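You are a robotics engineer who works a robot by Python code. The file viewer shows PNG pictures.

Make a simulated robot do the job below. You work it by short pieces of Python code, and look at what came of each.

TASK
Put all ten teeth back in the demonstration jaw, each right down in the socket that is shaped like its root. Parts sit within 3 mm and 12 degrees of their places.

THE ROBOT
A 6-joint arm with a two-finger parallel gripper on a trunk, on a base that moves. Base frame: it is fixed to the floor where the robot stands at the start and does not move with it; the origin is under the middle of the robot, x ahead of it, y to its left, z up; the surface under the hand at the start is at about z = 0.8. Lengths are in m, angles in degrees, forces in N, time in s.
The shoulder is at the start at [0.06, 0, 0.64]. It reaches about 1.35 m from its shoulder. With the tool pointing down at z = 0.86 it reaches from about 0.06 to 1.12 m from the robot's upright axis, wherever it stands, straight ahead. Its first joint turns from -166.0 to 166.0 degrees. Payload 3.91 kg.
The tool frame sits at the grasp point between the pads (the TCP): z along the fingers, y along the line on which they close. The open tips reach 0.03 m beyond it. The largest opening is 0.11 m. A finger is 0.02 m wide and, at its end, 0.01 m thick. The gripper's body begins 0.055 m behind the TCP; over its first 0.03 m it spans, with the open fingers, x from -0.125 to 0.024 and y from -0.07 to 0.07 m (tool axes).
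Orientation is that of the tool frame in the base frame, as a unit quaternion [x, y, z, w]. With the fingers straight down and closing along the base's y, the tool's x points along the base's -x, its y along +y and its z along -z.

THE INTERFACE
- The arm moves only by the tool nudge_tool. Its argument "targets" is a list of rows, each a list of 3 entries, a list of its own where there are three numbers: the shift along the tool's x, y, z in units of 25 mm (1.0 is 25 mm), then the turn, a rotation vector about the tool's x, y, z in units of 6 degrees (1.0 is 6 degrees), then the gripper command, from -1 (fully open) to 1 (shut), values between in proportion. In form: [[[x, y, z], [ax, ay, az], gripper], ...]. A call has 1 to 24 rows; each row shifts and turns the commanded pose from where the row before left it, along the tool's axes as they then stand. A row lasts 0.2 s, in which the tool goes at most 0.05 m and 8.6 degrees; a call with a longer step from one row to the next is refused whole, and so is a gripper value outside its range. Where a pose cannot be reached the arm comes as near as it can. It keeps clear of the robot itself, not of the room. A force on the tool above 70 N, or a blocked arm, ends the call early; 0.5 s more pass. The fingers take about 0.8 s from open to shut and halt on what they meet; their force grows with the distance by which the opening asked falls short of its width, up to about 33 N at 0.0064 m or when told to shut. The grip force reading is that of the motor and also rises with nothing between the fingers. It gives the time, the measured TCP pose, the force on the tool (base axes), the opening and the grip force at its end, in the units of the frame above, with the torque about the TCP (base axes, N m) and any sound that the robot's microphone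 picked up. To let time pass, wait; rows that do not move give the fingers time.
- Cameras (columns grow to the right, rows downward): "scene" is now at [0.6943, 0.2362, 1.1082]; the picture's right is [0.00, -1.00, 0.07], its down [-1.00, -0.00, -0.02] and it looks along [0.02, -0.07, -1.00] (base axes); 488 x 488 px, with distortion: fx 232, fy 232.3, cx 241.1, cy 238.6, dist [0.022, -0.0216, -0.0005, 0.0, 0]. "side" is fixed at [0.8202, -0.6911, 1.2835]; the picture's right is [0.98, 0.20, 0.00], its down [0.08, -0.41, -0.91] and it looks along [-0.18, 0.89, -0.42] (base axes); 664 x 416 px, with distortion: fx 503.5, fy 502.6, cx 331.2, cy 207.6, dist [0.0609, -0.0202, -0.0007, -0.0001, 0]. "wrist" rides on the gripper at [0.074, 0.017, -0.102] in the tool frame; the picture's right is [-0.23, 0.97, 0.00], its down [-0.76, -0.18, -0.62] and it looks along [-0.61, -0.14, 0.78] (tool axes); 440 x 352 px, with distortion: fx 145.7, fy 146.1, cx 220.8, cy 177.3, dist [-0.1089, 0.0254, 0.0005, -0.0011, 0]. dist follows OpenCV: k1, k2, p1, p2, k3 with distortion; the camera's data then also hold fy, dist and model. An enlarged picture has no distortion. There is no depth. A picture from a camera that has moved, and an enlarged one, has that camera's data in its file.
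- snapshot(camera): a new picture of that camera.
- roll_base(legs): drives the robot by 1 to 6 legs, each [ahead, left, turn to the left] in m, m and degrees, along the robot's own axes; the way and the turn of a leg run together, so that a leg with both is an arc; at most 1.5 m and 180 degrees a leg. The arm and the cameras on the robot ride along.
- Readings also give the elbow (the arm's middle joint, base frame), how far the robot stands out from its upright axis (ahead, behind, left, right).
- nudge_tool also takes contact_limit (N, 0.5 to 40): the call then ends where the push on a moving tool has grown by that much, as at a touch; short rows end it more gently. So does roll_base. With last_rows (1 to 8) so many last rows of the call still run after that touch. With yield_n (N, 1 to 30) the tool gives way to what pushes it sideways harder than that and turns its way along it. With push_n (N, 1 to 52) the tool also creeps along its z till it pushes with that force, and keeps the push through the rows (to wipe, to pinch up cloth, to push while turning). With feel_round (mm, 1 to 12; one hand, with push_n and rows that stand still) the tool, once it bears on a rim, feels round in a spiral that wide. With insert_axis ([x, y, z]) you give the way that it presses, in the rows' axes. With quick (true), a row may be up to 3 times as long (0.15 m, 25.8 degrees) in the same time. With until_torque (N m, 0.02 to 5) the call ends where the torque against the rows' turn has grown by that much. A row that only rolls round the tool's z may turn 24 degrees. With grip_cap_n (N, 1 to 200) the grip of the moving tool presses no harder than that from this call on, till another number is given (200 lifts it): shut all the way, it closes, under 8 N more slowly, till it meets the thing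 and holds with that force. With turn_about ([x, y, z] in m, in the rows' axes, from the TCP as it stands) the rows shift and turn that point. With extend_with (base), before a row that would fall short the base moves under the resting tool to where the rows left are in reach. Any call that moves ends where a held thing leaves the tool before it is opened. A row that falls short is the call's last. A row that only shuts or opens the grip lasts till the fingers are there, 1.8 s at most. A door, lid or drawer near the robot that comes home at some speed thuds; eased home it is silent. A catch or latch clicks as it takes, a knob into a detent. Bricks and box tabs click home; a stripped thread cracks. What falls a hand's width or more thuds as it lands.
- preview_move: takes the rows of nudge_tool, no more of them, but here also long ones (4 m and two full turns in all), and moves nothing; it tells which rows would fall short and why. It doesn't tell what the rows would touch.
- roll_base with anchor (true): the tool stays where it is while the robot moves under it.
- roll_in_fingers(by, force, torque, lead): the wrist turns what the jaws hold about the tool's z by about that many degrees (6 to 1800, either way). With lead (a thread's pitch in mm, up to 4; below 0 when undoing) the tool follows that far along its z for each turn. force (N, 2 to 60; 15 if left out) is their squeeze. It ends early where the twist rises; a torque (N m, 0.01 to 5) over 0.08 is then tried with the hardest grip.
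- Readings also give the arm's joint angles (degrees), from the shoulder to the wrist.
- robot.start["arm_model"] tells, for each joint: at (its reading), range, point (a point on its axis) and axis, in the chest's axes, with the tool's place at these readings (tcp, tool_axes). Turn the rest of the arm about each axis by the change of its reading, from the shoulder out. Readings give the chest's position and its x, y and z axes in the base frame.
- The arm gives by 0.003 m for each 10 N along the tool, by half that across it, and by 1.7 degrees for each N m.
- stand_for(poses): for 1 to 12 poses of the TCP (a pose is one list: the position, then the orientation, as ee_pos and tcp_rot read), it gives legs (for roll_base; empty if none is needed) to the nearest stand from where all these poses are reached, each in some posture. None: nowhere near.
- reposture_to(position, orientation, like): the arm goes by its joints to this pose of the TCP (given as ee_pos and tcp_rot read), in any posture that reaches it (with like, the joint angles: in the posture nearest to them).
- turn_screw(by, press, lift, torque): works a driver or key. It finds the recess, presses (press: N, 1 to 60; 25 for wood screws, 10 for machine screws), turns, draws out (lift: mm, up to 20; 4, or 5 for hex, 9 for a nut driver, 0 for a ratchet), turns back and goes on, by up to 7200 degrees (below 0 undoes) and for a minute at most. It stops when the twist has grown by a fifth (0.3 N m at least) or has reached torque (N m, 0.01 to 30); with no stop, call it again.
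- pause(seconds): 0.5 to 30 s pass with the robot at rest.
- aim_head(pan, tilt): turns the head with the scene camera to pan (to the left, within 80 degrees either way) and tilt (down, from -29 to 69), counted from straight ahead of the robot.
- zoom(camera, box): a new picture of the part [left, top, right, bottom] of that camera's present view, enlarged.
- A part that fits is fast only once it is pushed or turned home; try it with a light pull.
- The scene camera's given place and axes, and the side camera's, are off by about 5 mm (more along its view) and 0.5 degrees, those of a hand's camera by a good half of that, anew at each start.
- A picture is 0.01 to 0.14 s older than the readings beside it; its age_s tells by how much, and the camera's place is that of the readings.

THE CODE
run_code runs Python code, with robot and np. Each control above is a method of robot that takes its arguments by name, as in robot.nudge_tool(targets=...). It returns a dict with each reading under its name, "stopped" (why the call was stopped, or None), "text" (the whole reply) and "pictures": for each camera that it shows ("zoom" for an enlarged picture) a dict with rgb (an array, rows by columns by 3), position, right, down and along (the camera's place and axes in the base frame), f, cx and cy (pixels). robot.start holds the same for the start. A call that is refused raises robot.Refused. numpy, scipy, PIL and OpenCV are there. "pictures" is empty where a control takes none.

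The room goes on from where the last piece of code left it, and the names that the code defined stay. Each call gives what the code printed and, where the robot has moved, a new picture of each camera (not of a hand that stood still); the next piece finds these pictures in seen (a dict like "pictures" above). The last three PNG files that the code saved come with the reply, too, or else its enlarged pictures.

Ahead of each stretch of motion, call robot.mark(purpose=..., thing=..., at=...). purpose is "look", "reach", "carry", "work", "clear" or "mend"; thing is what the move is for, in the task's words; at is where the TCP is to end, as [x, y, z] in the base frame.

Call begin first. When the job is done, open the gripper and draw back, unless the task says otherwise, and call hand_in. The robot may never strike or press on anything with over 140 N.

Request:
begin()

```text
The code runs in /workdir/runs/start0.
t: 0.0
ee_pos: [0.5824, 0.2438, 1.0718]
tcp_rot: [0.0, 1.0, 0.001, 0.0]
force: [-0.2, 0.0, -0.1]
wrist_torque: [-0.01, -0.04, 0.0]
finger_gap: 0.11
grasp_force: 0.0
joint angles: [-25.0, -2.0, 0.0, 92.2, 0.0, 89.7, 25.0]
elbow: [0.082, 0.0097, 1.2316]
robot x, y, heading: [-0.0013, 0.0005, 0.1]
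stands out: [0.711, 0.305, 0.313, 0.305]
chest position: [0.0617, 0.0008, 0.6392]
chest axes: [[1.0, 0.0, -0.0027], [0.0, 1.0, -0.0008], [0.0027, 0.0008, 1.0]]
head pan, tilt: [-4.2, -1.1]
at 0 s; pictures: scene, wrist, side
```

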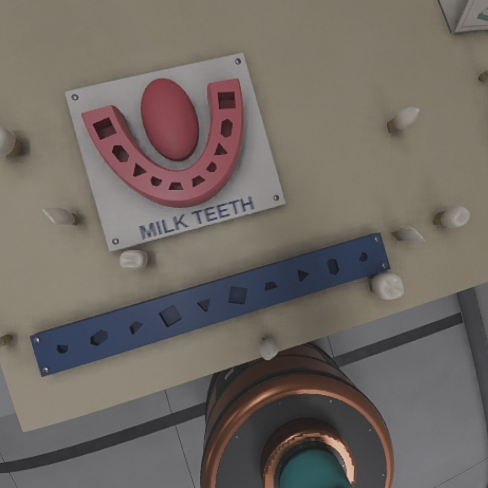

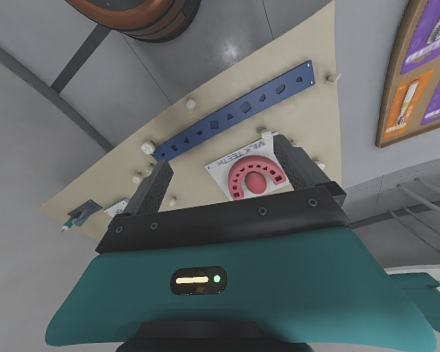

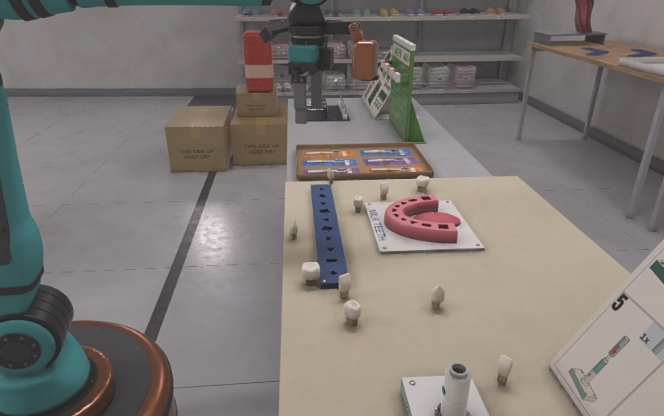

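```python
import json
print(robot.start.keys())
for k,v in robot.start.items():
    if k!='pictures': print(k, v)
for c,p in robot.start['pictures'].items():
    print(c,{k:(v if k!='rgb' else v.shape) for k,v in p.items()})
r=robot.zoom(camera='scene',box=[60,40,300,280])
print(r['text'])
print({k:(v if k!='rgb' else v.shape) for k,v in r['pictures']['zoom'].items()})
r=robot.zoom(camera='side',box=[270,150,530,400])
print(r['text'])
```

```text
dict_keys(['stopped', 'text', 't', 'ee_pos', 'tcp_rot', 'force', 'wrist_torque', 'finger_gap', 'grasp_force', 'joint angles', 'elbow', 'robot x, y, heading', 'stands out', 'chest position', 'chest axes', 'head pan, tilt', 'pictures', 'arm_model'])
stopped None
text t: 0.0
ee_pos: [0.5824, 0.2438, 1.0718]
tcp_rot: [0.0, 1.0, 0.001, 0.0]
force: [-0.2, 0.0, -0.1]
wrist_torque: [-0.01, -0.04, 0.0]
finger_gap: 0.11
grasp_force: 0.0
joint angles: [-25.0, -2.0, 0.0, 92.2, 0.0, 89.7, 25.0]
elbow: [0.082, 0.0097, 1.2316]
robot x, y, heading: [-0.0013, 0.0005, 0.1]
stands out: [0.711, 0.305, 0.313, 0.305]
chest position: [0.0617, 0.0008, 0.6392]
chest axes: [[1.0, 0.0, -0.0027], [0.0, 1.0, -0.0008], [0.0027, 0.0008, 1.0]]
head pan, tilt: [-4.2, -1.1]
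t 0.0
ee_pos [0.5824, 0.2438, 1.0718]
tcp_rot [0.0, 1.0, 0.001, 0.0]
force [-0.2, 0.0, -0.1]
wrist_torque [-0.01, -0.04, 0.0]
finger_gap 0.11
grasp_force 0.0
joint angles [-25.0, -2.0, 0.0, 92.2, 0.0, 89.7, 25.0]
elbow [0.082, 0.0097, 1.2316]
robot x, y, heading [-0.0013, 0.0005, 0.1]
stands out [0.711, 0.305, 0.313, 0.305]
chest position [0.0617, 0.0008, 0.6392]
chest axes [[1.0, 0.0, -0.0027], [0.0, 1.0, -0.0008], [0.0027, 0.0008, 1.0]]
head pan, tilt [-4.2, -1.1]
arm_model {'at': [-25.02, -2.0, 0.0, 92.21, -0.05, 89.68, 25.02], 'range': [[-164.0, 164.0], [-84.0, 118.0], [0.0, 0.0], [2.0, 147.0], [-164.0, 164.0], [-115.0, 115.0], [-172.0, 172.0]], 'point': [[-0.0013, -0.0004, -0.1493], [-0.0017, -0.0005, 0.0007], [-0.0078, -0.0033, 0.1784], [0.0198, 0.0098, 0.5948], [0.1785, 0.0839, 0.6409], [0.5157, 0.2412, 0.6406], [0.516, 0.2413, 0.5706]], 'axis': [[0.0027, 0.0008, -1.0], [-0.4229, 0.9062, -0.0004], [0.0, 0.0, 0.0], [-0.4229, 0.9062, -0.0004], [0.9062, 0.4229, -0.0009], [-0.4229, 0.9062, -0.0013], [0.0048, 0.0008, -1.0]], 'slides': [False, False, False, False, False, False, False], 'tcp': [0.5167, 0.2414, 0.4356], 'tool_axes': [[-1.0, 0.0, -0.0048], [0.0, 1.0, 0.0008], [0.0048, 0.0008, -1.0]]}
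scene {'position': array([0.6943, 0.2362, 1.1082]), 'right': array([ 1.000e-04, -9.972e-01,  7.480e-02]), 'down': array([-0.9998, -0.0015, -0.0193]), 'along': array([ 0.0193, -0.0748, -0.997 ]), 'f': 232.0, 'cx': 241.1, 'cy': 238.6, 'fy': 232.3, 'dist': array([ 0.022 , -0.0216, -0.0005,  0.    ,  0.    ]), 'model': 'radial', 'age_s': 0.031, 'rgb': (488, 488, 3)}
wrist {'position': array([0.5095, 0.2594, 1.1731]), 'right': array([0.2283, 0.9735, 0.    ]), 'down': array([ 0.7609, -0.1784,  0.6239]), 'along': array([ 0.6073, -0.1424, -0.7815]), 'f': 145.7, 'cx': 220.8, 'cy': 177.3, 'fy': 146.1, 'dist': array([-0.1089,  0.0254,  0.0005, -0.0011,  0.    ]), 'model': 'radial', 'age_s': 0.029, 'rgb': (352, 440, 3)}
side {'position': array([ 0.8202, -0.6911,  1.2835]), 'right': array([0.9796, 0.2011, 0.    ]), 'down': array([ 0.0836, -0.407 , -0.9096]), 'along': array([-0.1829,  0.891 , -0.4155]), 'f': 503.5, 'cx': 331.2, 'cy': 207.6, 'fy': 502.6, 'dist': array([ 0.0609, -0.0202, -0.0007, -0.0001,  0.    ]), 'model': 'radial', 'age_s': 0.022, 'rgb': (416, 664, 3)}
2.02 times; it has an f, cx and cy of its own
{'position': array([0.6943, 0.2362, 1.1082]), 'right': array([ 1.000e-04, -9.972e-01,  7.480e-02]), 'down': array([-0.9998, -0.0015, -0.0193]), 'along': array([ 0.0193, -0.0748, -0.997 ]), 'f': 468.7, 'cx': 369.1, 'cy': 404.2, 'age_s': 0.031, 'rgb': (488, 488, 3)}
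1.67 times; it has an f, cx and cy of its own
at 0 s; pictures: 002_zoom.png, 003_zoom.png
```

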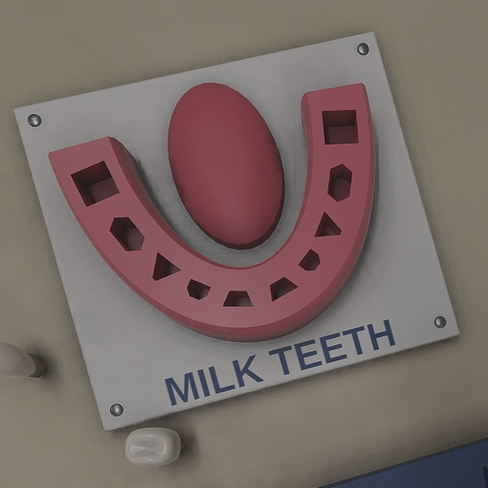

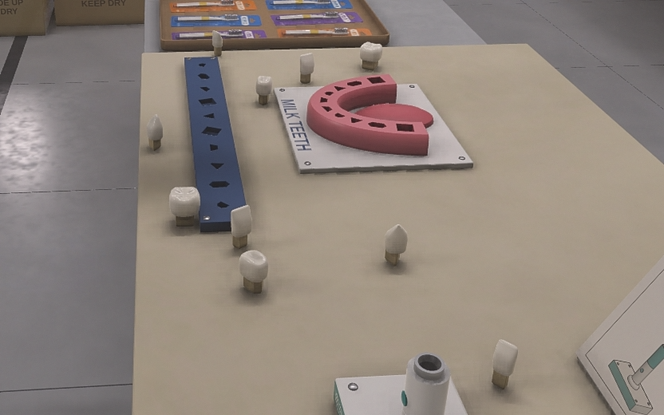

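```python
from PIL import Image, ImageDraw
import cv2
def Z(cam,box):
    r=robot.zoom(camera=cam,box=[float(b) for b in box]); return r['pictures']['zoom']
def save(a,name): Image.fromarray(np.asarray(a).astype(np.uint8)).save(name)
a=Z('scene',[78,100,168,190]); b=Z('scene',[130,130,220,220]); c=Z('scene',[170,75,260,165])
save(a['rgb'],'a.png'); save(b['rgb'],'b.png'); save(c['rgb'],'c.png')
print(a['f'],a['rgb'].shape)
```

```text
1260.7 (488, 488, 3)
at 0 s; pictures: a.png, b.png, c.png
```

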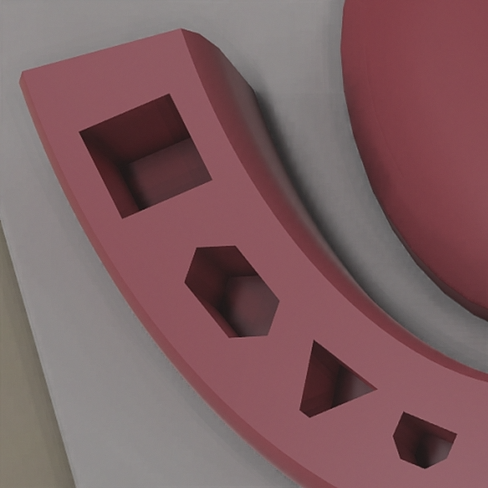

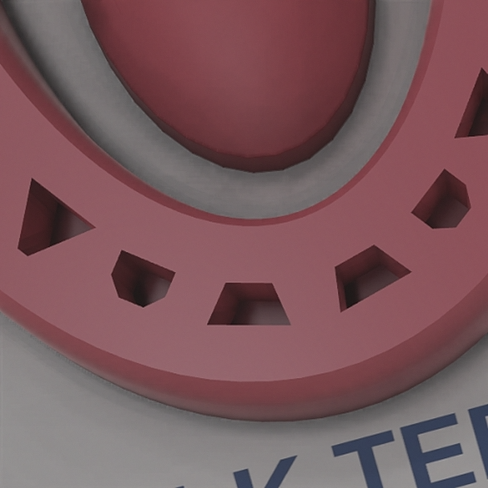

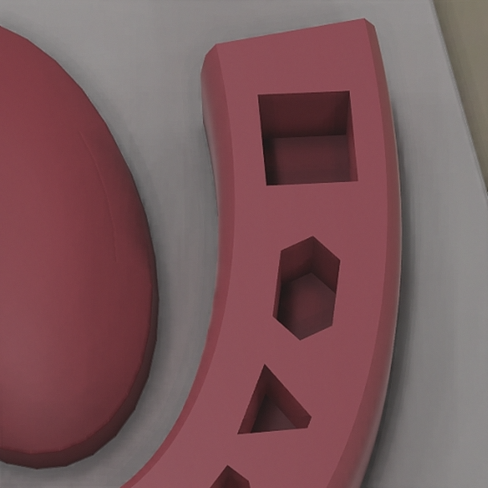

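```python
side_px={'A':(331,177),'B':(423,184),'C':(384,190),'D':(358,203),'E':(294,230),'F':(311,273),'G':(345,285),'H':(352,311),'I':(438,297),'J':(505,369)}
SZ={}
tiles=[]
for k,(u,v) in side_px.items():
    p=Z('side',[u-55,v-34.5,u+55,v+34.5]); SZ[k]=p
    im=p['rgb']; h,w=im.shape[:2]
    t=Image.fromarray(im[h//2-140:h//2+140,w//2-110:w//2+110]).resize((440,560),Image.BICUBIC)
    ImageDraw.Draw(t).text((5,5),k,fill=(255,0,0))
    tiles.append(np.array(t))
print(p['f'],im.shape)
save(np.hstack(tiles[:4]),'a.png'); save(np.hstack(tiles[4:7]),'b.png'); save(np.hstack(tiles[7:]),'c.png')
```

```text
3039.5 (415, 664, 3)
at 0 s; pictures: a.png, b.png, c.png
```

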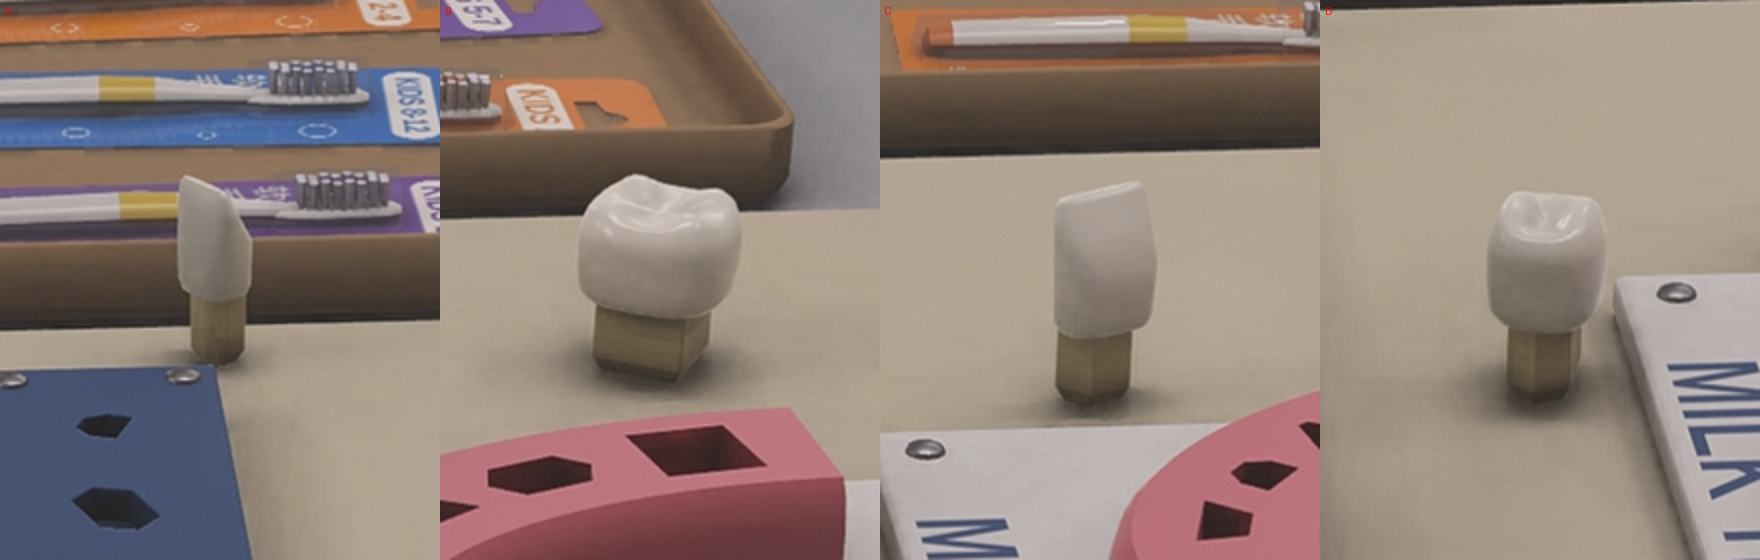

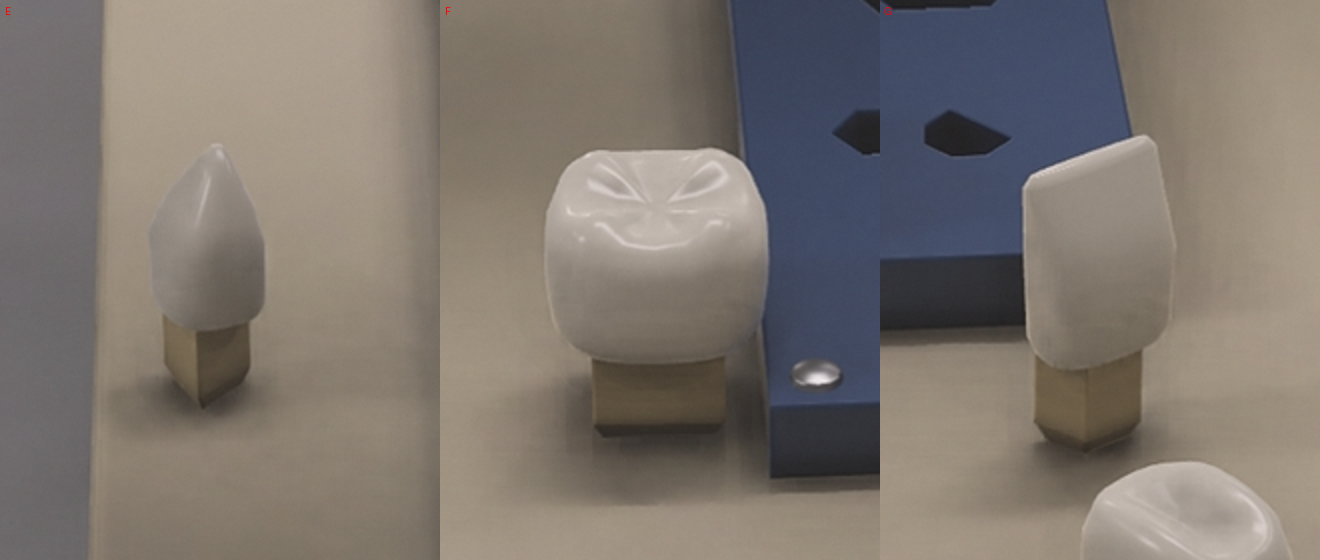

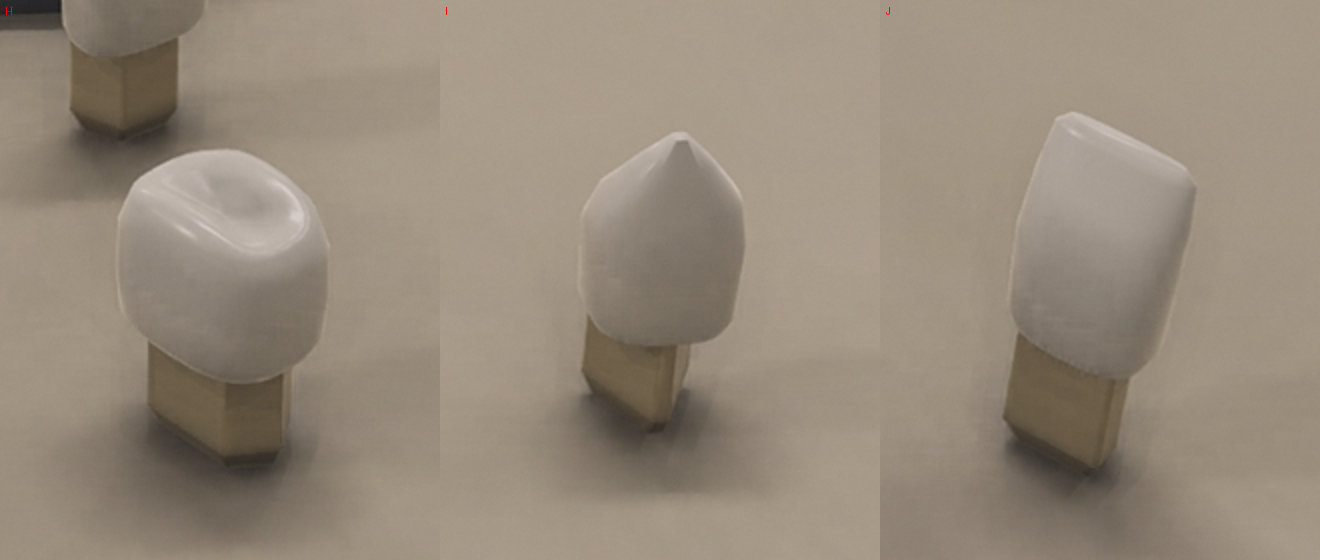

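```python
scene_px={'A':(0,340),'B':(5,142),'C':(60,216),'D':(133,259),'E':(268,348),'F':(387,286),'G':(409,235),'H':(452,217),'I':(403,121),'J':(487,76)}
CZ={}
tiles=[]
for k,(u,v) in scene_px.items():
    u=np.clip(u,41,488-41); v=np.clip(v,41,488-41)
    p=Z('scene',[u-41,v-41,u+41,v+41]); CZ[k]=p
    t=Image.fromarray(p['rgb'])
    ImageDraw.Draw(t).text((5,5),k,fill=(255,0,0))
    tiles.append(np.array(t))
print(p['f'])
save(np.hstack(tiles[:4]),'a.png'); save(np.hstack(tiles[4:7]),'b.png'); save(np.hstack(tiles[7:]),'c.png')
```

```text
1190.9
at 0 s; pictures: a.png, b.png, c.png
```

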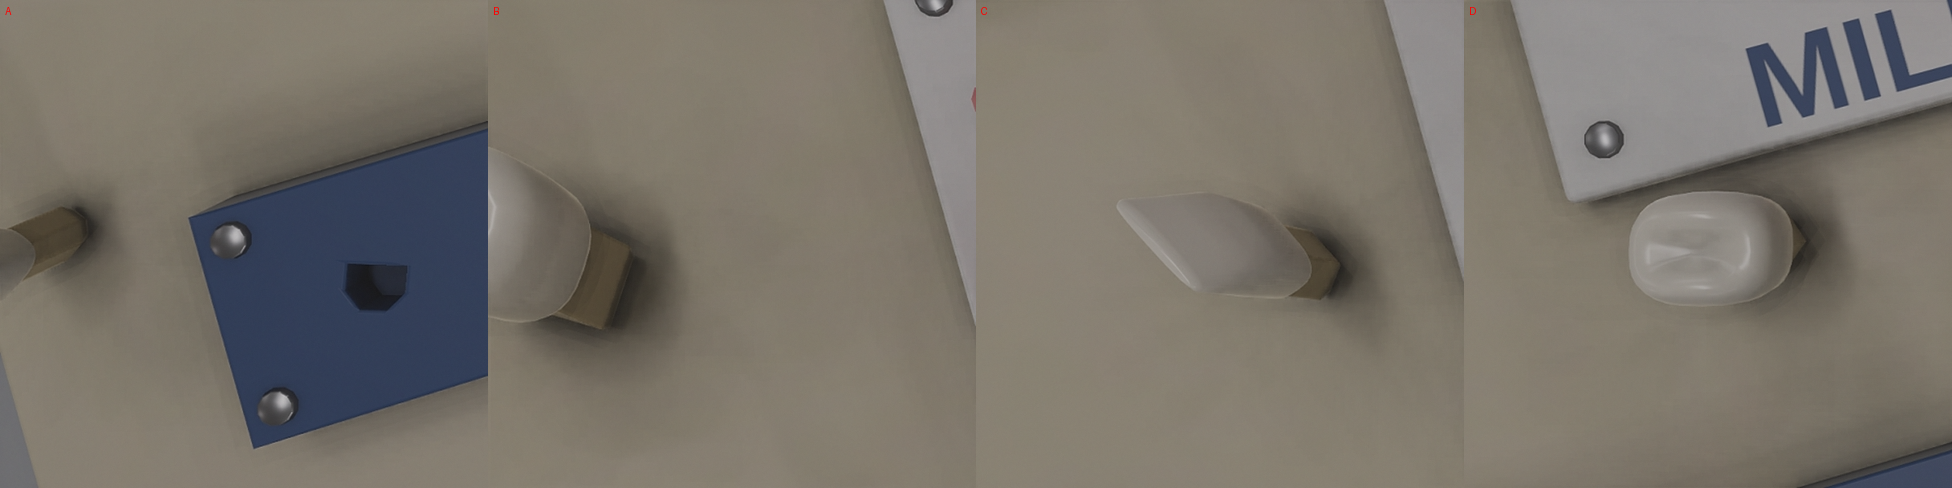

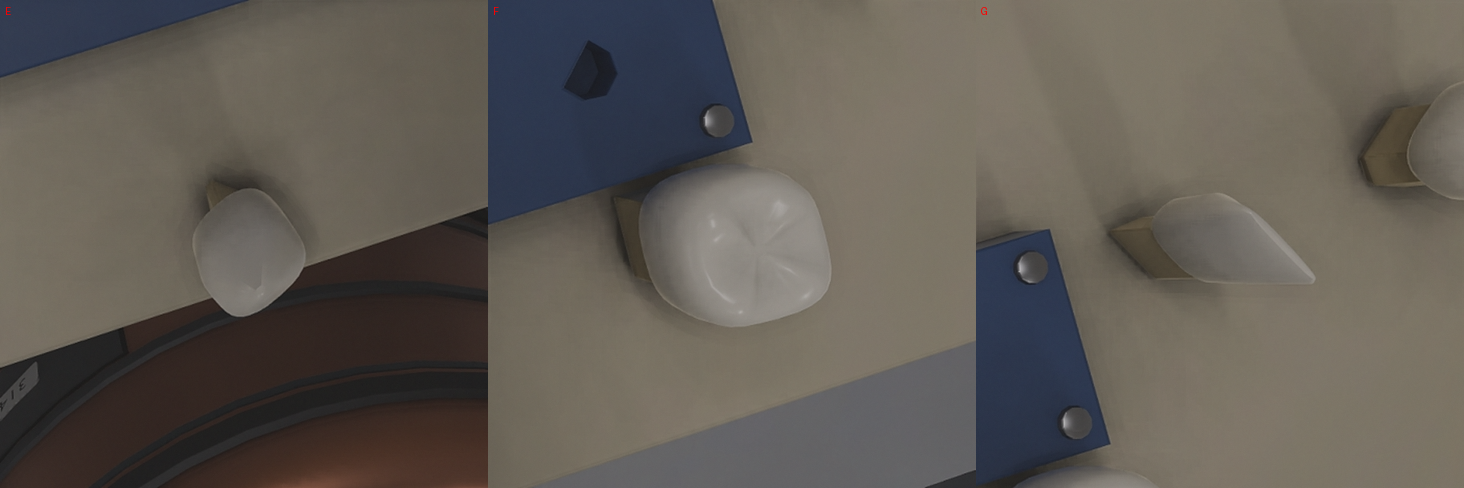

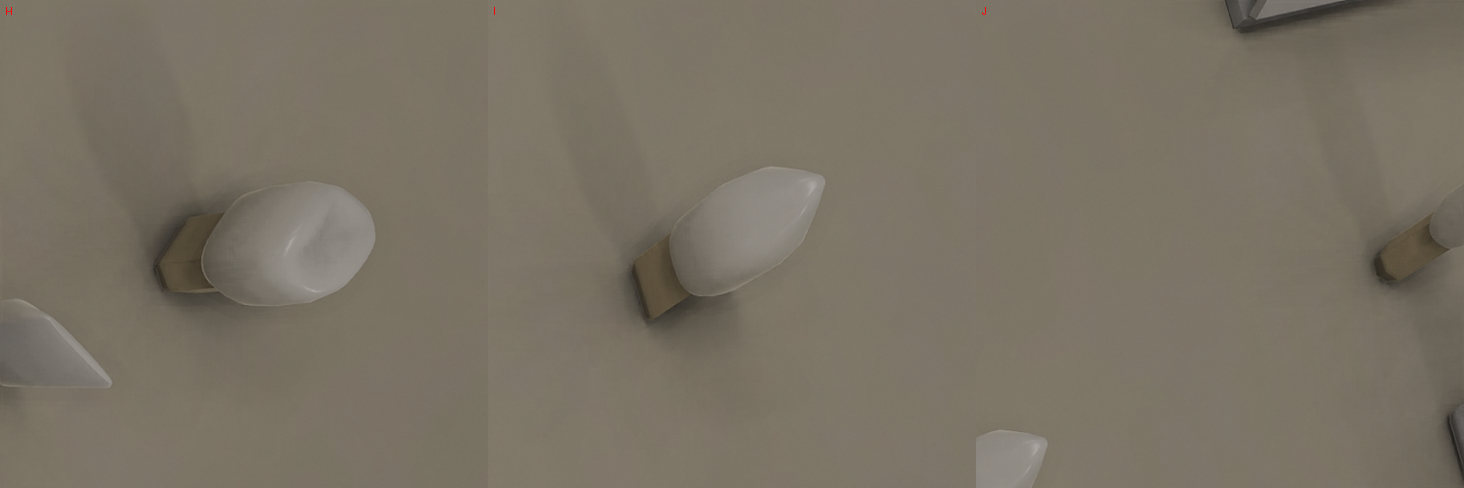

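```python
g=Z('side',[220,0,420,130]); save(g['rgb'],'a.png')
w=Z('wrist',[100,50,350,250]); save(w['rgb'],'b.png')
s=Z('side',[380,230,664,416]); save(s['rgb'],'c.png')
```

```text
at 0 s; pictures: a.png, b.png, c.png
```

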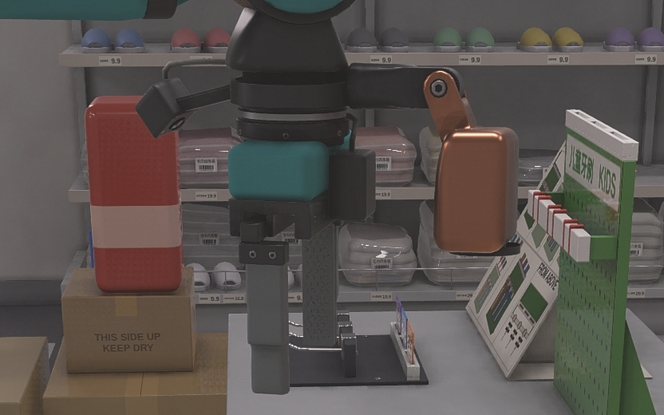

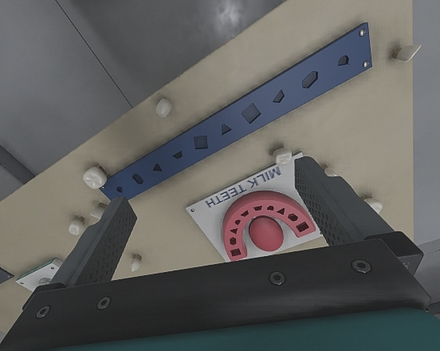

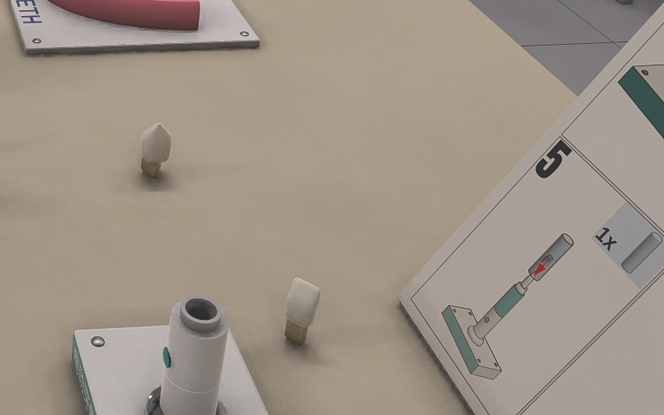

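```python
from scipy.spatial.transform import Rotation as Rot
from scipy.optimize import least_squares
def camR(p):
    R=np.array([p['right'],p['down'],p['along']]).T
    U,_,Vt=np.linalg.svd(R); return U@Vt
def ray(p,uv):
    uv=np.atleast_2d(np.array(uv,float))
    if 'dist' in p:
        K=np.array([[p['f'],0,p['cx']],[0,p.get('fy',p['f']),p['cy']],[0,0,1]])
        n=cv2.undistortPoints(uv.reshape(-1,1,2),K,np.array(p['dist'])).reshape(-1,2)
    else: n=(uv-[p['cx'],p['cy']])/p['f']
    d=np.c_[n,np.ones(len(n))]@camR(p).T
    return d/np.linalg.norm(d,axis=1,keepdims=True)
def proj(p,X):
    X=np.atleast_2d(X); c=(X-p['position'])@camR(p)
    if 'dist' in p:
        K=np.array([[p['f'],0,p['cx']],[0,p.get('fy',p['f']),p['cy']],[0,0,1]])
        return cv2.projectPoints(c.reshape(-1,1,3),np.zeros(3),np.zeros(3),K,np.array(p['dist']))[0].reshape(-1,2)
    return c[:,:2]/c[:,2:]*p['f']+[p['cx'],p['cy']]
def onz(p,uv,z):
    d=ray(p,uv); return p['position']+d*((z-p['position'][2])/d[:,2:])
def tri(obs):
    A=np.zeros((3,3)); b=np.zeros(3)
    for p,uv in obs:
        d=ray(p,uv)[0]; M=np.eye(3)-np.outer(d,d); A+=M; b+=M@p['position']
    X=np.linalg.solve(A,b)
    return X,[float(np.linalg.norm(np.cross(X-p['position'],ray(p,uv)[0]))) for p,uv in obs]
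JA,JB,JC=a,b,c
SJ=Z('side',[365,188,485,263]); save(cv2.resize(SJ['rgb'],None,fx=2,fy=2,interpolation=cv2.INTER_CUBIC),'a.png')
WJ=Z('wrist',[203,135,297,210]); save(cv2.resize(WJ['rgb'],None,fx=2,fy=2,interpolation=cv2.INTER_CUBIC),'b.png')
print(SJ['f'],WJ['f'])
```

```text
2780.7 657.5
at 0 s; pictures: a.png, b.png
```

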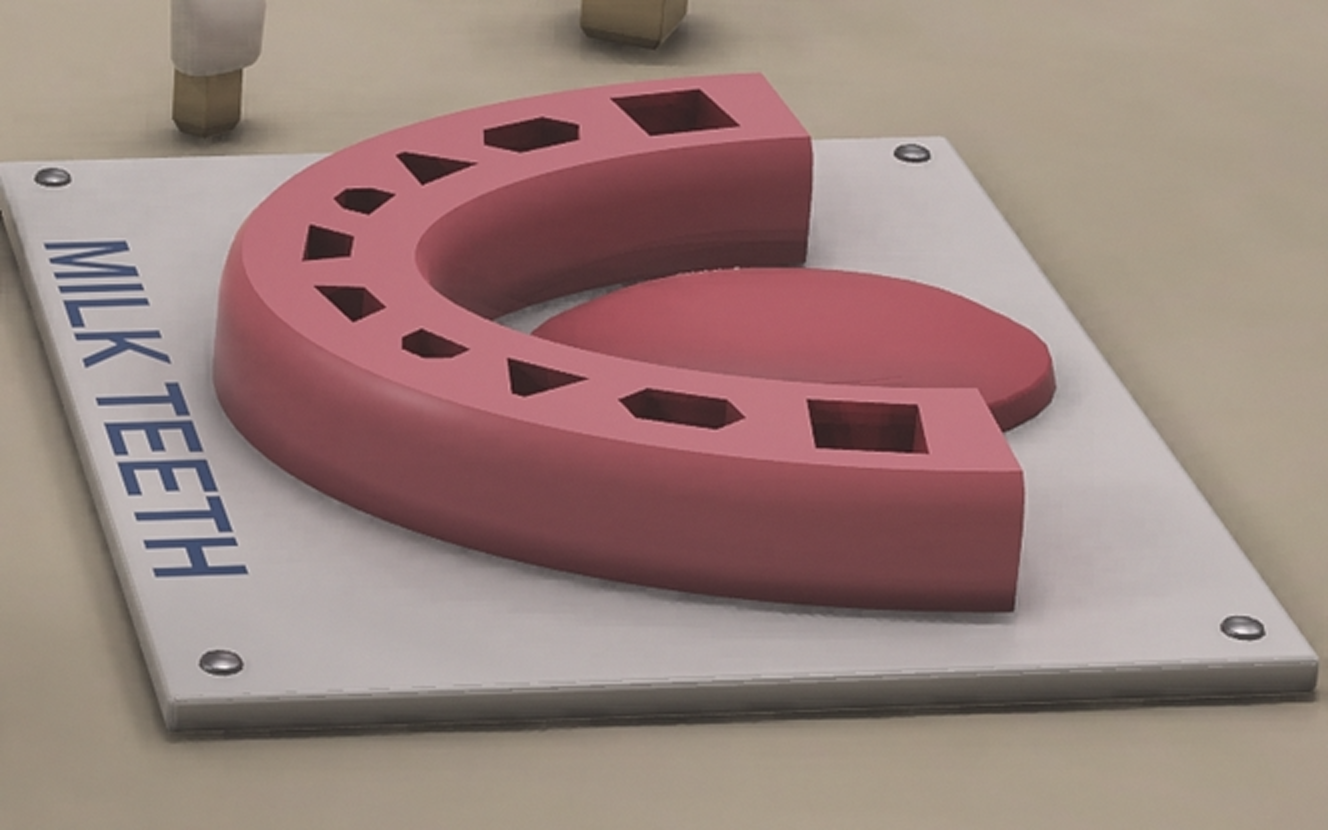

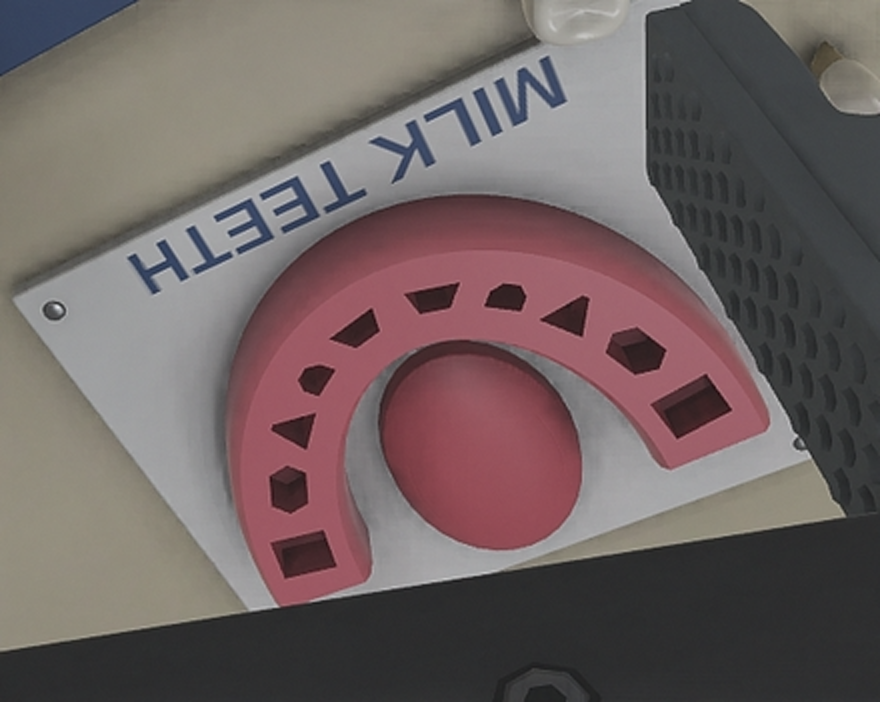

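```python
h2=lambda u,v:((u+.5)/2-.5,(v+.5)/2-.5)
C=[(JA,(79,131),(699,89),(733,408)),(JA,(170,93),(740,125),(676,439)),(JA,(212,180),(648,136),(652,403)),(JA,(122,218),(611,98),(711,376)),
(JC,(258,94),(918,405),(336,567)),(JC,(350,91),(929,454),(285,579)),(JC,(358,181),(816,447),(272,542)),(JC,(266,185),(807,400),(325,531))]
np.set_printoptions(precision=4,suppress=True,linewidth=160)
for p,u,s_,w_ in C:
    X,e=tri([(p,u),(SJ,h2(*s_))]); X2,e2=tri([(p,u),(WJ,h2(*w_))]); X3,e3=tri([(p,u),(WJ,h2(*w_)),(SJ,h2(*s_))])
    print(X,np.array(e),X2,np.array(e2),X3)
S0=robot.start['pictures']
foot_side={'A':(217,350),'B':(652-440,362),'C':(1093-880,392),'D':(1545-1320,383),'E':(207,378),'F':(659-440,415),'G':(1088-880,428),'H':(218,430),'I':(635-440,395),'J':(1062-880,440)}
for k,(u,v) in foot_side.items():
    p=SZ[k]; h,w=p['rgb'].shape[:2]
    print(k,onz(p,(w//2-110+u/2,h//2-140+v/2),0.80))
```

```text
[0.8261 0.3836 0.8338] [0.003 0.003] [0.8323 0.3872 0.8243] [0.0029 0.0029] [0.8254 0.3831 0.8327]
[0.8347 0.3651 0.8344] [0.0029 0.0029] [0.8408 0.3678 0.8255] [0.0028 0.0028] [0.834  0.3644 0.8335]
[0.8168 0.3568 0.8338] [0.0029 0.0029] [0.8229 0.3597 0.8244] [0.0024 0.0024] [0.8162 0.3564 0.8329]
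[0.8084 0.3751 0.8336] [0.0027 0.0027] [0.8132 0.3778 0.8267] [0.0019 0.0019] [0.808  0.3748 0.833 ]
[0.8693 0.243  0.8341] [0.0028 0.0028] [0.8817 0.2423 0.8192] [0.0018 0.0018] [0.8687 0.2423 0.8335]
[0.871  0.223  0.8342] [0.0027 0.0027] [0.8843 0.2215 0.8184] [0.0013 0.0013] [0.8705 0.2225 0.8335]
[0.8512 0.2212 0.8343] [0.0026 0.0026] [0.8634 0.2199 0.8182] [0.001 0.001] [0.8507 0.221  0.8334]
[0.8496 0.2412 0.8339] [0.0027 0.0027] [0.8598 0.2408 0.8208] [0.0014 0.0014] [0.8491 0.2408 0.8333]
A [[0.5751 0.4974 0.8   ]]
B [[0.8088 0.4902 0.8   ]]
C [[0.72  0.418 0.8  ]]
D [[0.6722 0.3372 0.8   ]]
E [[0.5612 0.1832 0.8   ]]
F [[0.6373 0.0258 0.8   ]]
G [[ 0.7004 -0.0013  0.8   ]]
H [[ 0.7244 -0.067   0.8   ]]
I [[0.8496 0.0034 0.8   ]]
J [[ 0.9355 -0.1475  0.8   ]]
at 0 s; pictures: none, as the robot has not moved
```

```python
from scipy.ndimage import map_coordinates, gaussian_filter
def fit_poly(img,pts,half=3.0,skip=0.15,sign=None,chan=None,iters=2):
    """refine polygon corners by sub-pixel edge fitting"""
    g=img.astype(float)
    g=g.mean(2) if chan is None else g[...,chan]
    pts=np.array(pts,float); n=len(pts)
    for it in range(iters):
        cen=pts.mean(0); L=[]
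        for i in range(n):
            p,q=pts[i],pts[(i+1)%n]; l=np.linalg.norm(q-p); t=(q-p)/l; nn=np.array([t[1],-t[0]])
            if nn@((p+q)/2-cen)<0: nn=-nn
            sk=max(skip*l,min(2.0,0.3*l))
            ss=np.linspace(sk,l-sk,max(4,int(l)))
            o=np.arange(-half,half+.01,.25)
            P=p+ss[:,None,None]*t+o[None,:,None]*nn
            v=map_coordinates(g,[P[...,1],P[...,0]],order=3,mode='nearest')
            d=np.gradient(gaussian_filter(v,(1,2)),axis=1)
            d=np.clip(d,0,None); d=np.clip(d-0.4*d.max(1,keepdims=True),0,None)+1e-9
            e=(d*o).sum(1)/d.sum(1)
            if l>14: k=np.polyfit(ss,e,1)
            else: k=np.array([0,e.mean()])
            L.append((p+k[1]*nn,t+k[0]*nn))
        new=[]
        for i in range(n):
            (p1,t1),(p2,t2)=L[i-1],L[i]
            s=np.linalg.solve(np.c_[t1,-t2],p2-p1); new.append(p1+s[0]*t1)
        pts=np.array(new)
    return pts
socks_px={'L5':(JA,[(79,131),(170,93),(212,180),(122,218)]),
'L4':(JA,[(196,247),(236,245),(280,300),(268,336),(229,338),(185,283)]),
'L3':(JA,[(314,340),(377,389),(309,418),(300,411)]),
'L2':(JB,[(121,250),(176,272),(166,295),(142,307),(119,298),(111,274)]),
'L1':(JB,[(225,283),(273,283),(291,325),(207,325)]),
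'R1':(JB,[(334,267),(374,245),(411,271),(341,312)]),
'R2':(JB,[(411,212),(444,169),(464,183),(471,207),(456,227),(431,228)]),
'R3':(JC,[(238,433),(265,364),(311,419),(307,428)]),
'R4':(JC,[(281,251),(313,236),(340,260),(333,325),(301,340),(273,316)]),
'R5':(JC,[(258,94),(350,91),(358,181),(266,185)])}
SOCK0={}
for k,(p,pts) in socks_px.items():
    q=fit_poly(p['rgb'],pts); W=onz(p,q,0.834); SOCK0[k]=(p,q,W)
    e=np.roll(W,-1,0)-W
    print(k,W.mean(0),np.round(np.linalg.norm(e,axis=1)*1000,2),np.round(np.degrees(np.arctan2(e[:,1],e[:,0])),1))
```

```text
L5 [0.8245 0.3715 0.834 ] [20.3  20.27 20.31 20.26] [ -63.9 -153.7  116.    26.3]
L4 [0.7963 0.3537 0.834 ] [ 7.92 14.74  7.92  7.95 14.75  7.89] [ -85.2 -141.3  162.2   94.7   38.6  -18. ]
L3 [0.776  0.3344 0.834 ] [16.85 15.44  2.62 15.37] [-127.7  114.6   52.1  -10.4]
L2 [0.7645 0.3146 0.834 ] [12.16  5.76  5.1   5.51  5.07  5.73] [-112.   158.1  116.6   68.    18.4  -22.2]
L1 [0.7605 0.2916 0.834 ] [ 9.77  9.95 17.77  9.93] [ -89.3 -155.5   90.7  -23. ]
R1 [0.7674 0.267  0.834 ] [ 9.79  9.94 17.69  9.88] [ -59.1 -125.3  120.9    7.7]
R2 [0.7829 0.2496 0.834 ] [12.11  5.66  5.12  5.59  5.03  5.75] [ -36.3 -126.2 -165.9  143.6   93.7   54. ]
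R3 [0.803  0.2388 0.834 ] [16.78 15.43  2.59 15.32] [ -20.6 -138.   156.6   97. ]
R4 [0.8302 0.2331 0.834 ] [ 7.88  7.88 14.66  7.88  7.87 14.65] [ -63.4 -130.6  173.1  116.5   49.3   -6.8]
R5 [0.8635 0.2328 0.834 ] [20.17 20.13 20.18 20.18] [ -84.8 -174.5   95.4    5.5]
at 0 s; pictures: none, as the robot has not moved
```

```python
T0={}
for k,(u,v) in foot_side.items():
    p=SZ[k]; h,w=p['rgb'].shape[:2]
    T0[k]=onz(p,(w//2-110+u/2,h//2-140+v/2),0.80)[0]
def crop(p,X,rad,out=480,lo=None,hi=None):
    c=proj(p,X)[0]; d=(np.array(X)-p['position'])@np.array(p['along']); r=rad*p['f']/d
    s=out/(2*r)
    M=np.array([[s,0,out/2-s*c[0]],[0,s,out/2-s*c[1]]])
    im=cv2.warpAffine(p['rgb'],M,(out,out),flags=cv2.INTER_CUBIC)
    if lo is not None: im=np.clip((im.astype(float)-lo)/(hi-lo)*255,0,255).astype(np.uint8)
    q=dict(p); q['rgb']=im; q['f']=p['f']*s; q['cx']=p['cx']*s+M[0,2]; q['cy']=p['cy']*s+M[1,2]
    return q
def lab(im,t):
    im=np.ascontiguousarray(im.copy()); cv2.putText(im,t,(5,22),cv2.FONT_HERSHEY_SIMPLEX,.7,(255,0,0),2); return im
rows=[]
for ks in ['AC','GJ','EI']:
    t1=[];t2=[]
    for k in ks:
        t1.append(lab(crop(SZ[k],T0[k]+[0,0,0.008],0.016,lo=40,hi=160)['rgb'],k+' side'))
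        t1.append(lab(crop(CZ[k],T0[k]+[0.006,0,0.008],0.018,lo=30,hi=130)['rgb'],k+' scene'))
    rows.append(np.hstack(t1))
save(rows[0],'a.png');save(rows[1],'b.png');save(rows[2],'c.png')
```

```text
at 0 s; pictures: a.png, b.png, c.png
```

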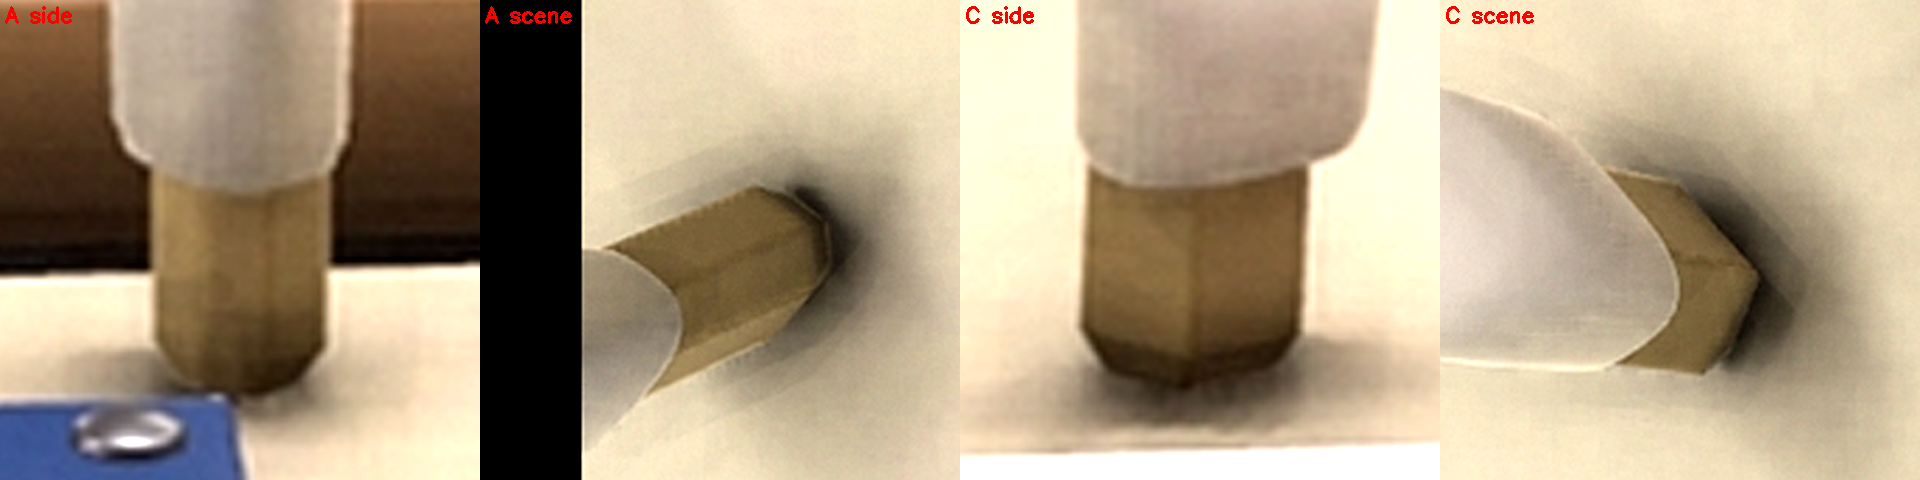

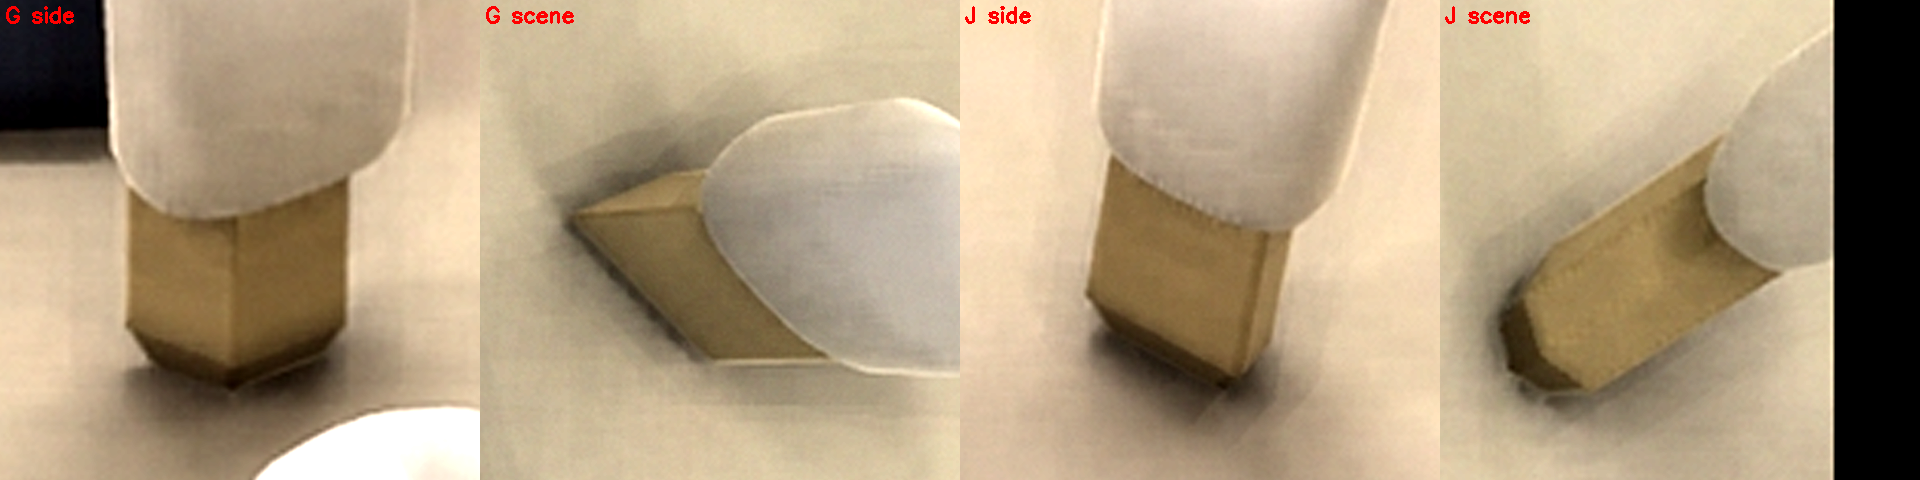

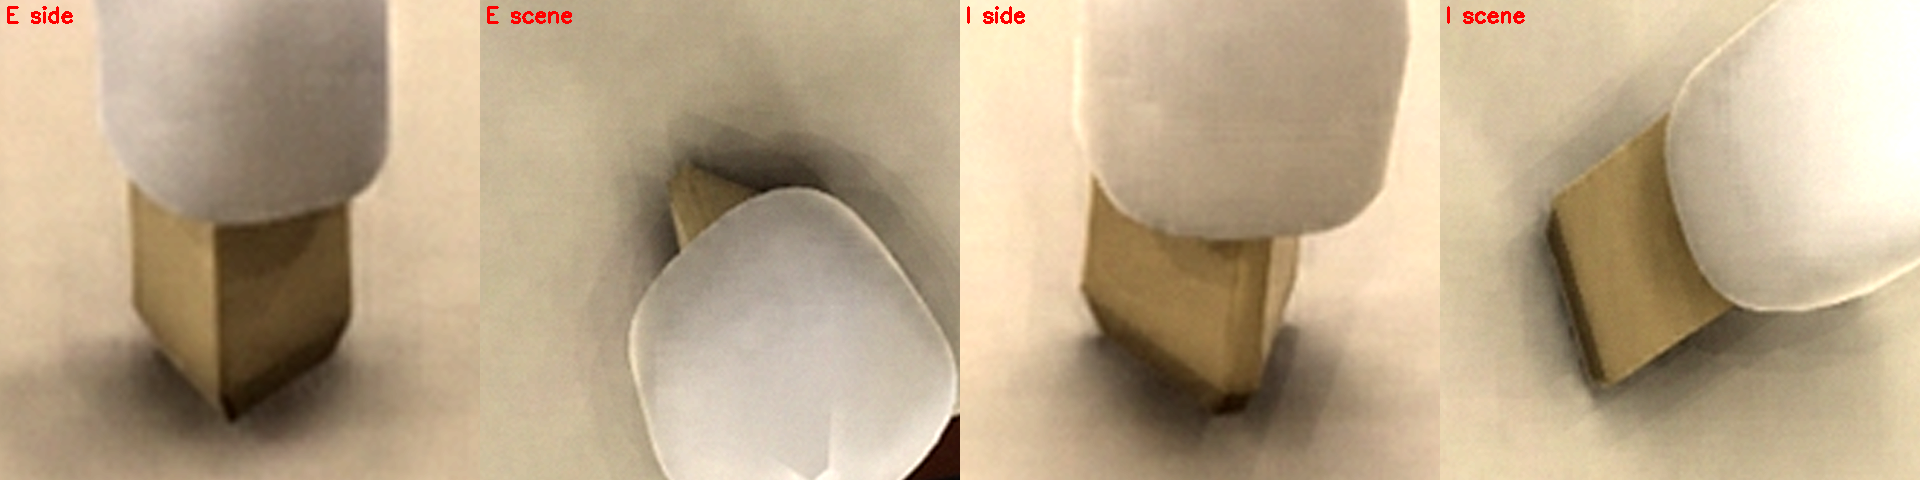

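```python
import time
# more pictures of the start view for calibration (cost nothing)
def tiles_of(cam,boxes): return [Z(cam,b) for b in boxes]
START={'scene':tiles_of('scene',[[u,v,u+122,v+122] for u in range(0,367,92) for v in range(0,367,92)]),
       'wrist':tiles_of('wrist',[[u,v,u+110,v+88] for u in (60,140,220,260) for v in (40,100,150)])}
robot.mark(purpose='look',thing='teeth and sockets',at=[0.5824,0.2438,1.0718])
r=robot.aim_head(pan=0,tilt=40)
print(r['text'])
p=r['pictures'].get('scene')
if p: print({k:v for k,v in p.items() if k!='rgb'})
```

```text
t: 1.4
ee_pos: [0.5825, 0.2437, 1.0715]
tcp_rot: [0.0, 1.0, 0.0, -0.001]
force: [-0.2, 0.2, -0.2]
wrist_torque: [-0.02, 0.01, 0.01]
finger_gap: 0.11
grasp_force: 0.0
joint angles: [-25.0, -2.0, 0.0, 92.2, -0.1, 89.7, 25.0]
elbow: [0.082, 0.0097, 1.2316]
robot x, y, heading: [-0.0013, 0.0005, 0.1]
stands out: [0.693, 0.305, 0.313, 0.305]
chest position: [0.0617, 0.0008, 0.6392]
chest axes: [[1.0, 0.0, -0.0027], [0.0, 1.0, -0.0008], [0.0027, 0.0008, 1.0]]
head pan, tilt: [-1.1, 29.7]
cut short: leg 1
at 1 s; pictures: scene, wrist, side, 057_zoom.png, 058_zoom.png, 059_zoom.png
```

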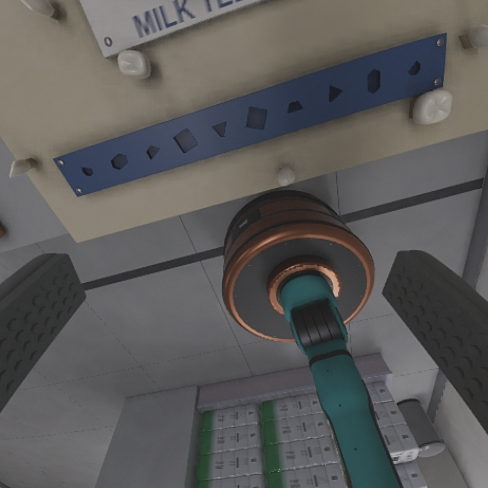

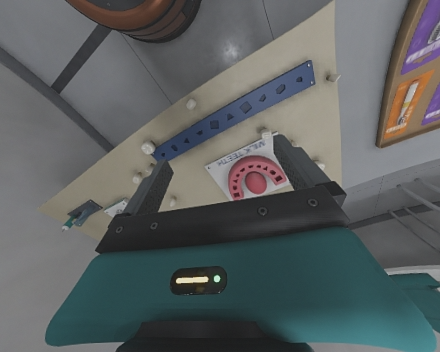

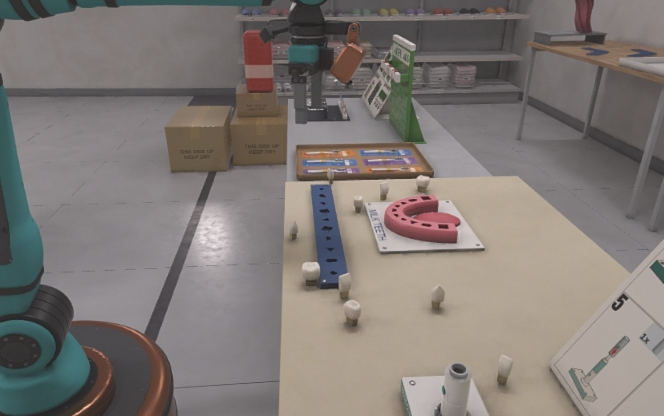

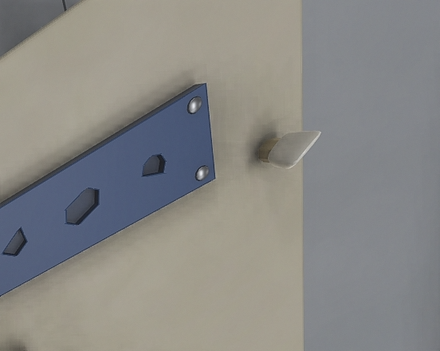

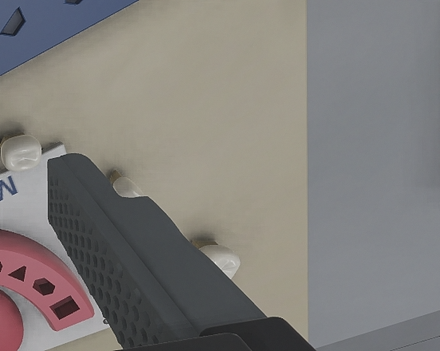

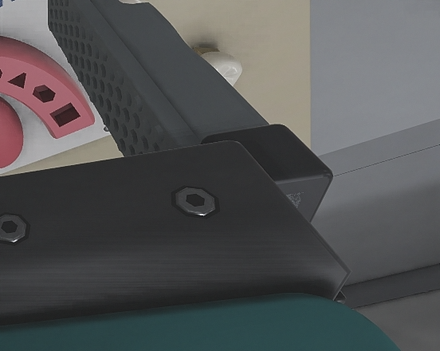

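```python
print(r.keys(), r['stopped'])
R1=r
for c_,p in seen.items(): print(c_,{k:v for k,v in p.items() if k!='rgb'})
print(r['ee_pos'],r['tcp_rot'])
H1={'scene':tiles_of('scene',[[u,v,u+122,v+122] for u in range(0,367,92) for v in (0,92,184)])}
fl=Z('scene',[0,230,120,350]); fr=Z('scene',[368,230,488,350])
save(np.clip(np.hstack([fl['rgb'],fr['rgb']])*2.0,0,255),'a.png')
g=Z('side',[270,10,390,130]); save(g['rgb'],'b.png')
```

```text
dict_keys(['stopped', 'text', 't', 'ee_pos', 'tcp_rot', 'force', 'wrist_torque', 'finger_gap', 'grasp_force', 'joint angles', 'elbow', 'robot x, y, heading', 'stands out', 'chest position', 'chest axes', 'head pan, tilt', 'cut short', 'pictures']) None
scene {'position': array([0.6429, 0.2413, 1.1071]), 'right': array([ 0.    , -0.9998,  0.02  ]), 'down': array([-0.8678,  0.0099,  0.4967]), 'along': array([-0.4968, -0.0174, -0.8677]), 'f': 232.0, 'cx': 241.1, 'cy': 238.6, 'fy': 232.3, 'dist': array([ 0.022 , -0.0216, -0.0005,  0.    ,  0.    ]), 'model': 'radial', 'age_s': 0.03}
wrist {'position': array([0.5097, 0.2593, 1.1729]), 'right': array([ 0.2283,  0.9736, -0.001 ]), 'down': array([ 0.7615, -0.1779,  0.6233]), 'along': array([ 0.6066, -0.1431, -0.782 ]), 'f': 145.7, 'cx': 220.8, 'cy': 177.3, 'fy': 146.1, 'dist': array([-0.1089,  0.0254,  0.0005, -0.0011,  0.    ]), 'model': 'radial', 'age_s': 0.028}
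side {'position': array([ 0.8202, -0.6911,  1.2835]), 'right': array([0.9796, 0.2011, 0.    ]), 'down': array([ 0.0836, -0.407 , -0.9096]), 'along': array([-0.1829,  0.891 , -0.4155]), 'f': 503.5, 'cx': 331.2, 'cy': 207.6, 'fy': 502.6, 'dist': array([ 0.0609, -0.0202, -0.0007, -0.0001,  0.    ]), 'model': 'radial', 'age_s': 0.021}
[0.5825, 0.2437, 1.0715] [0.0, 1.0, 0.0, -0.001]
at 1 s; pictures: a.png, b.png
```

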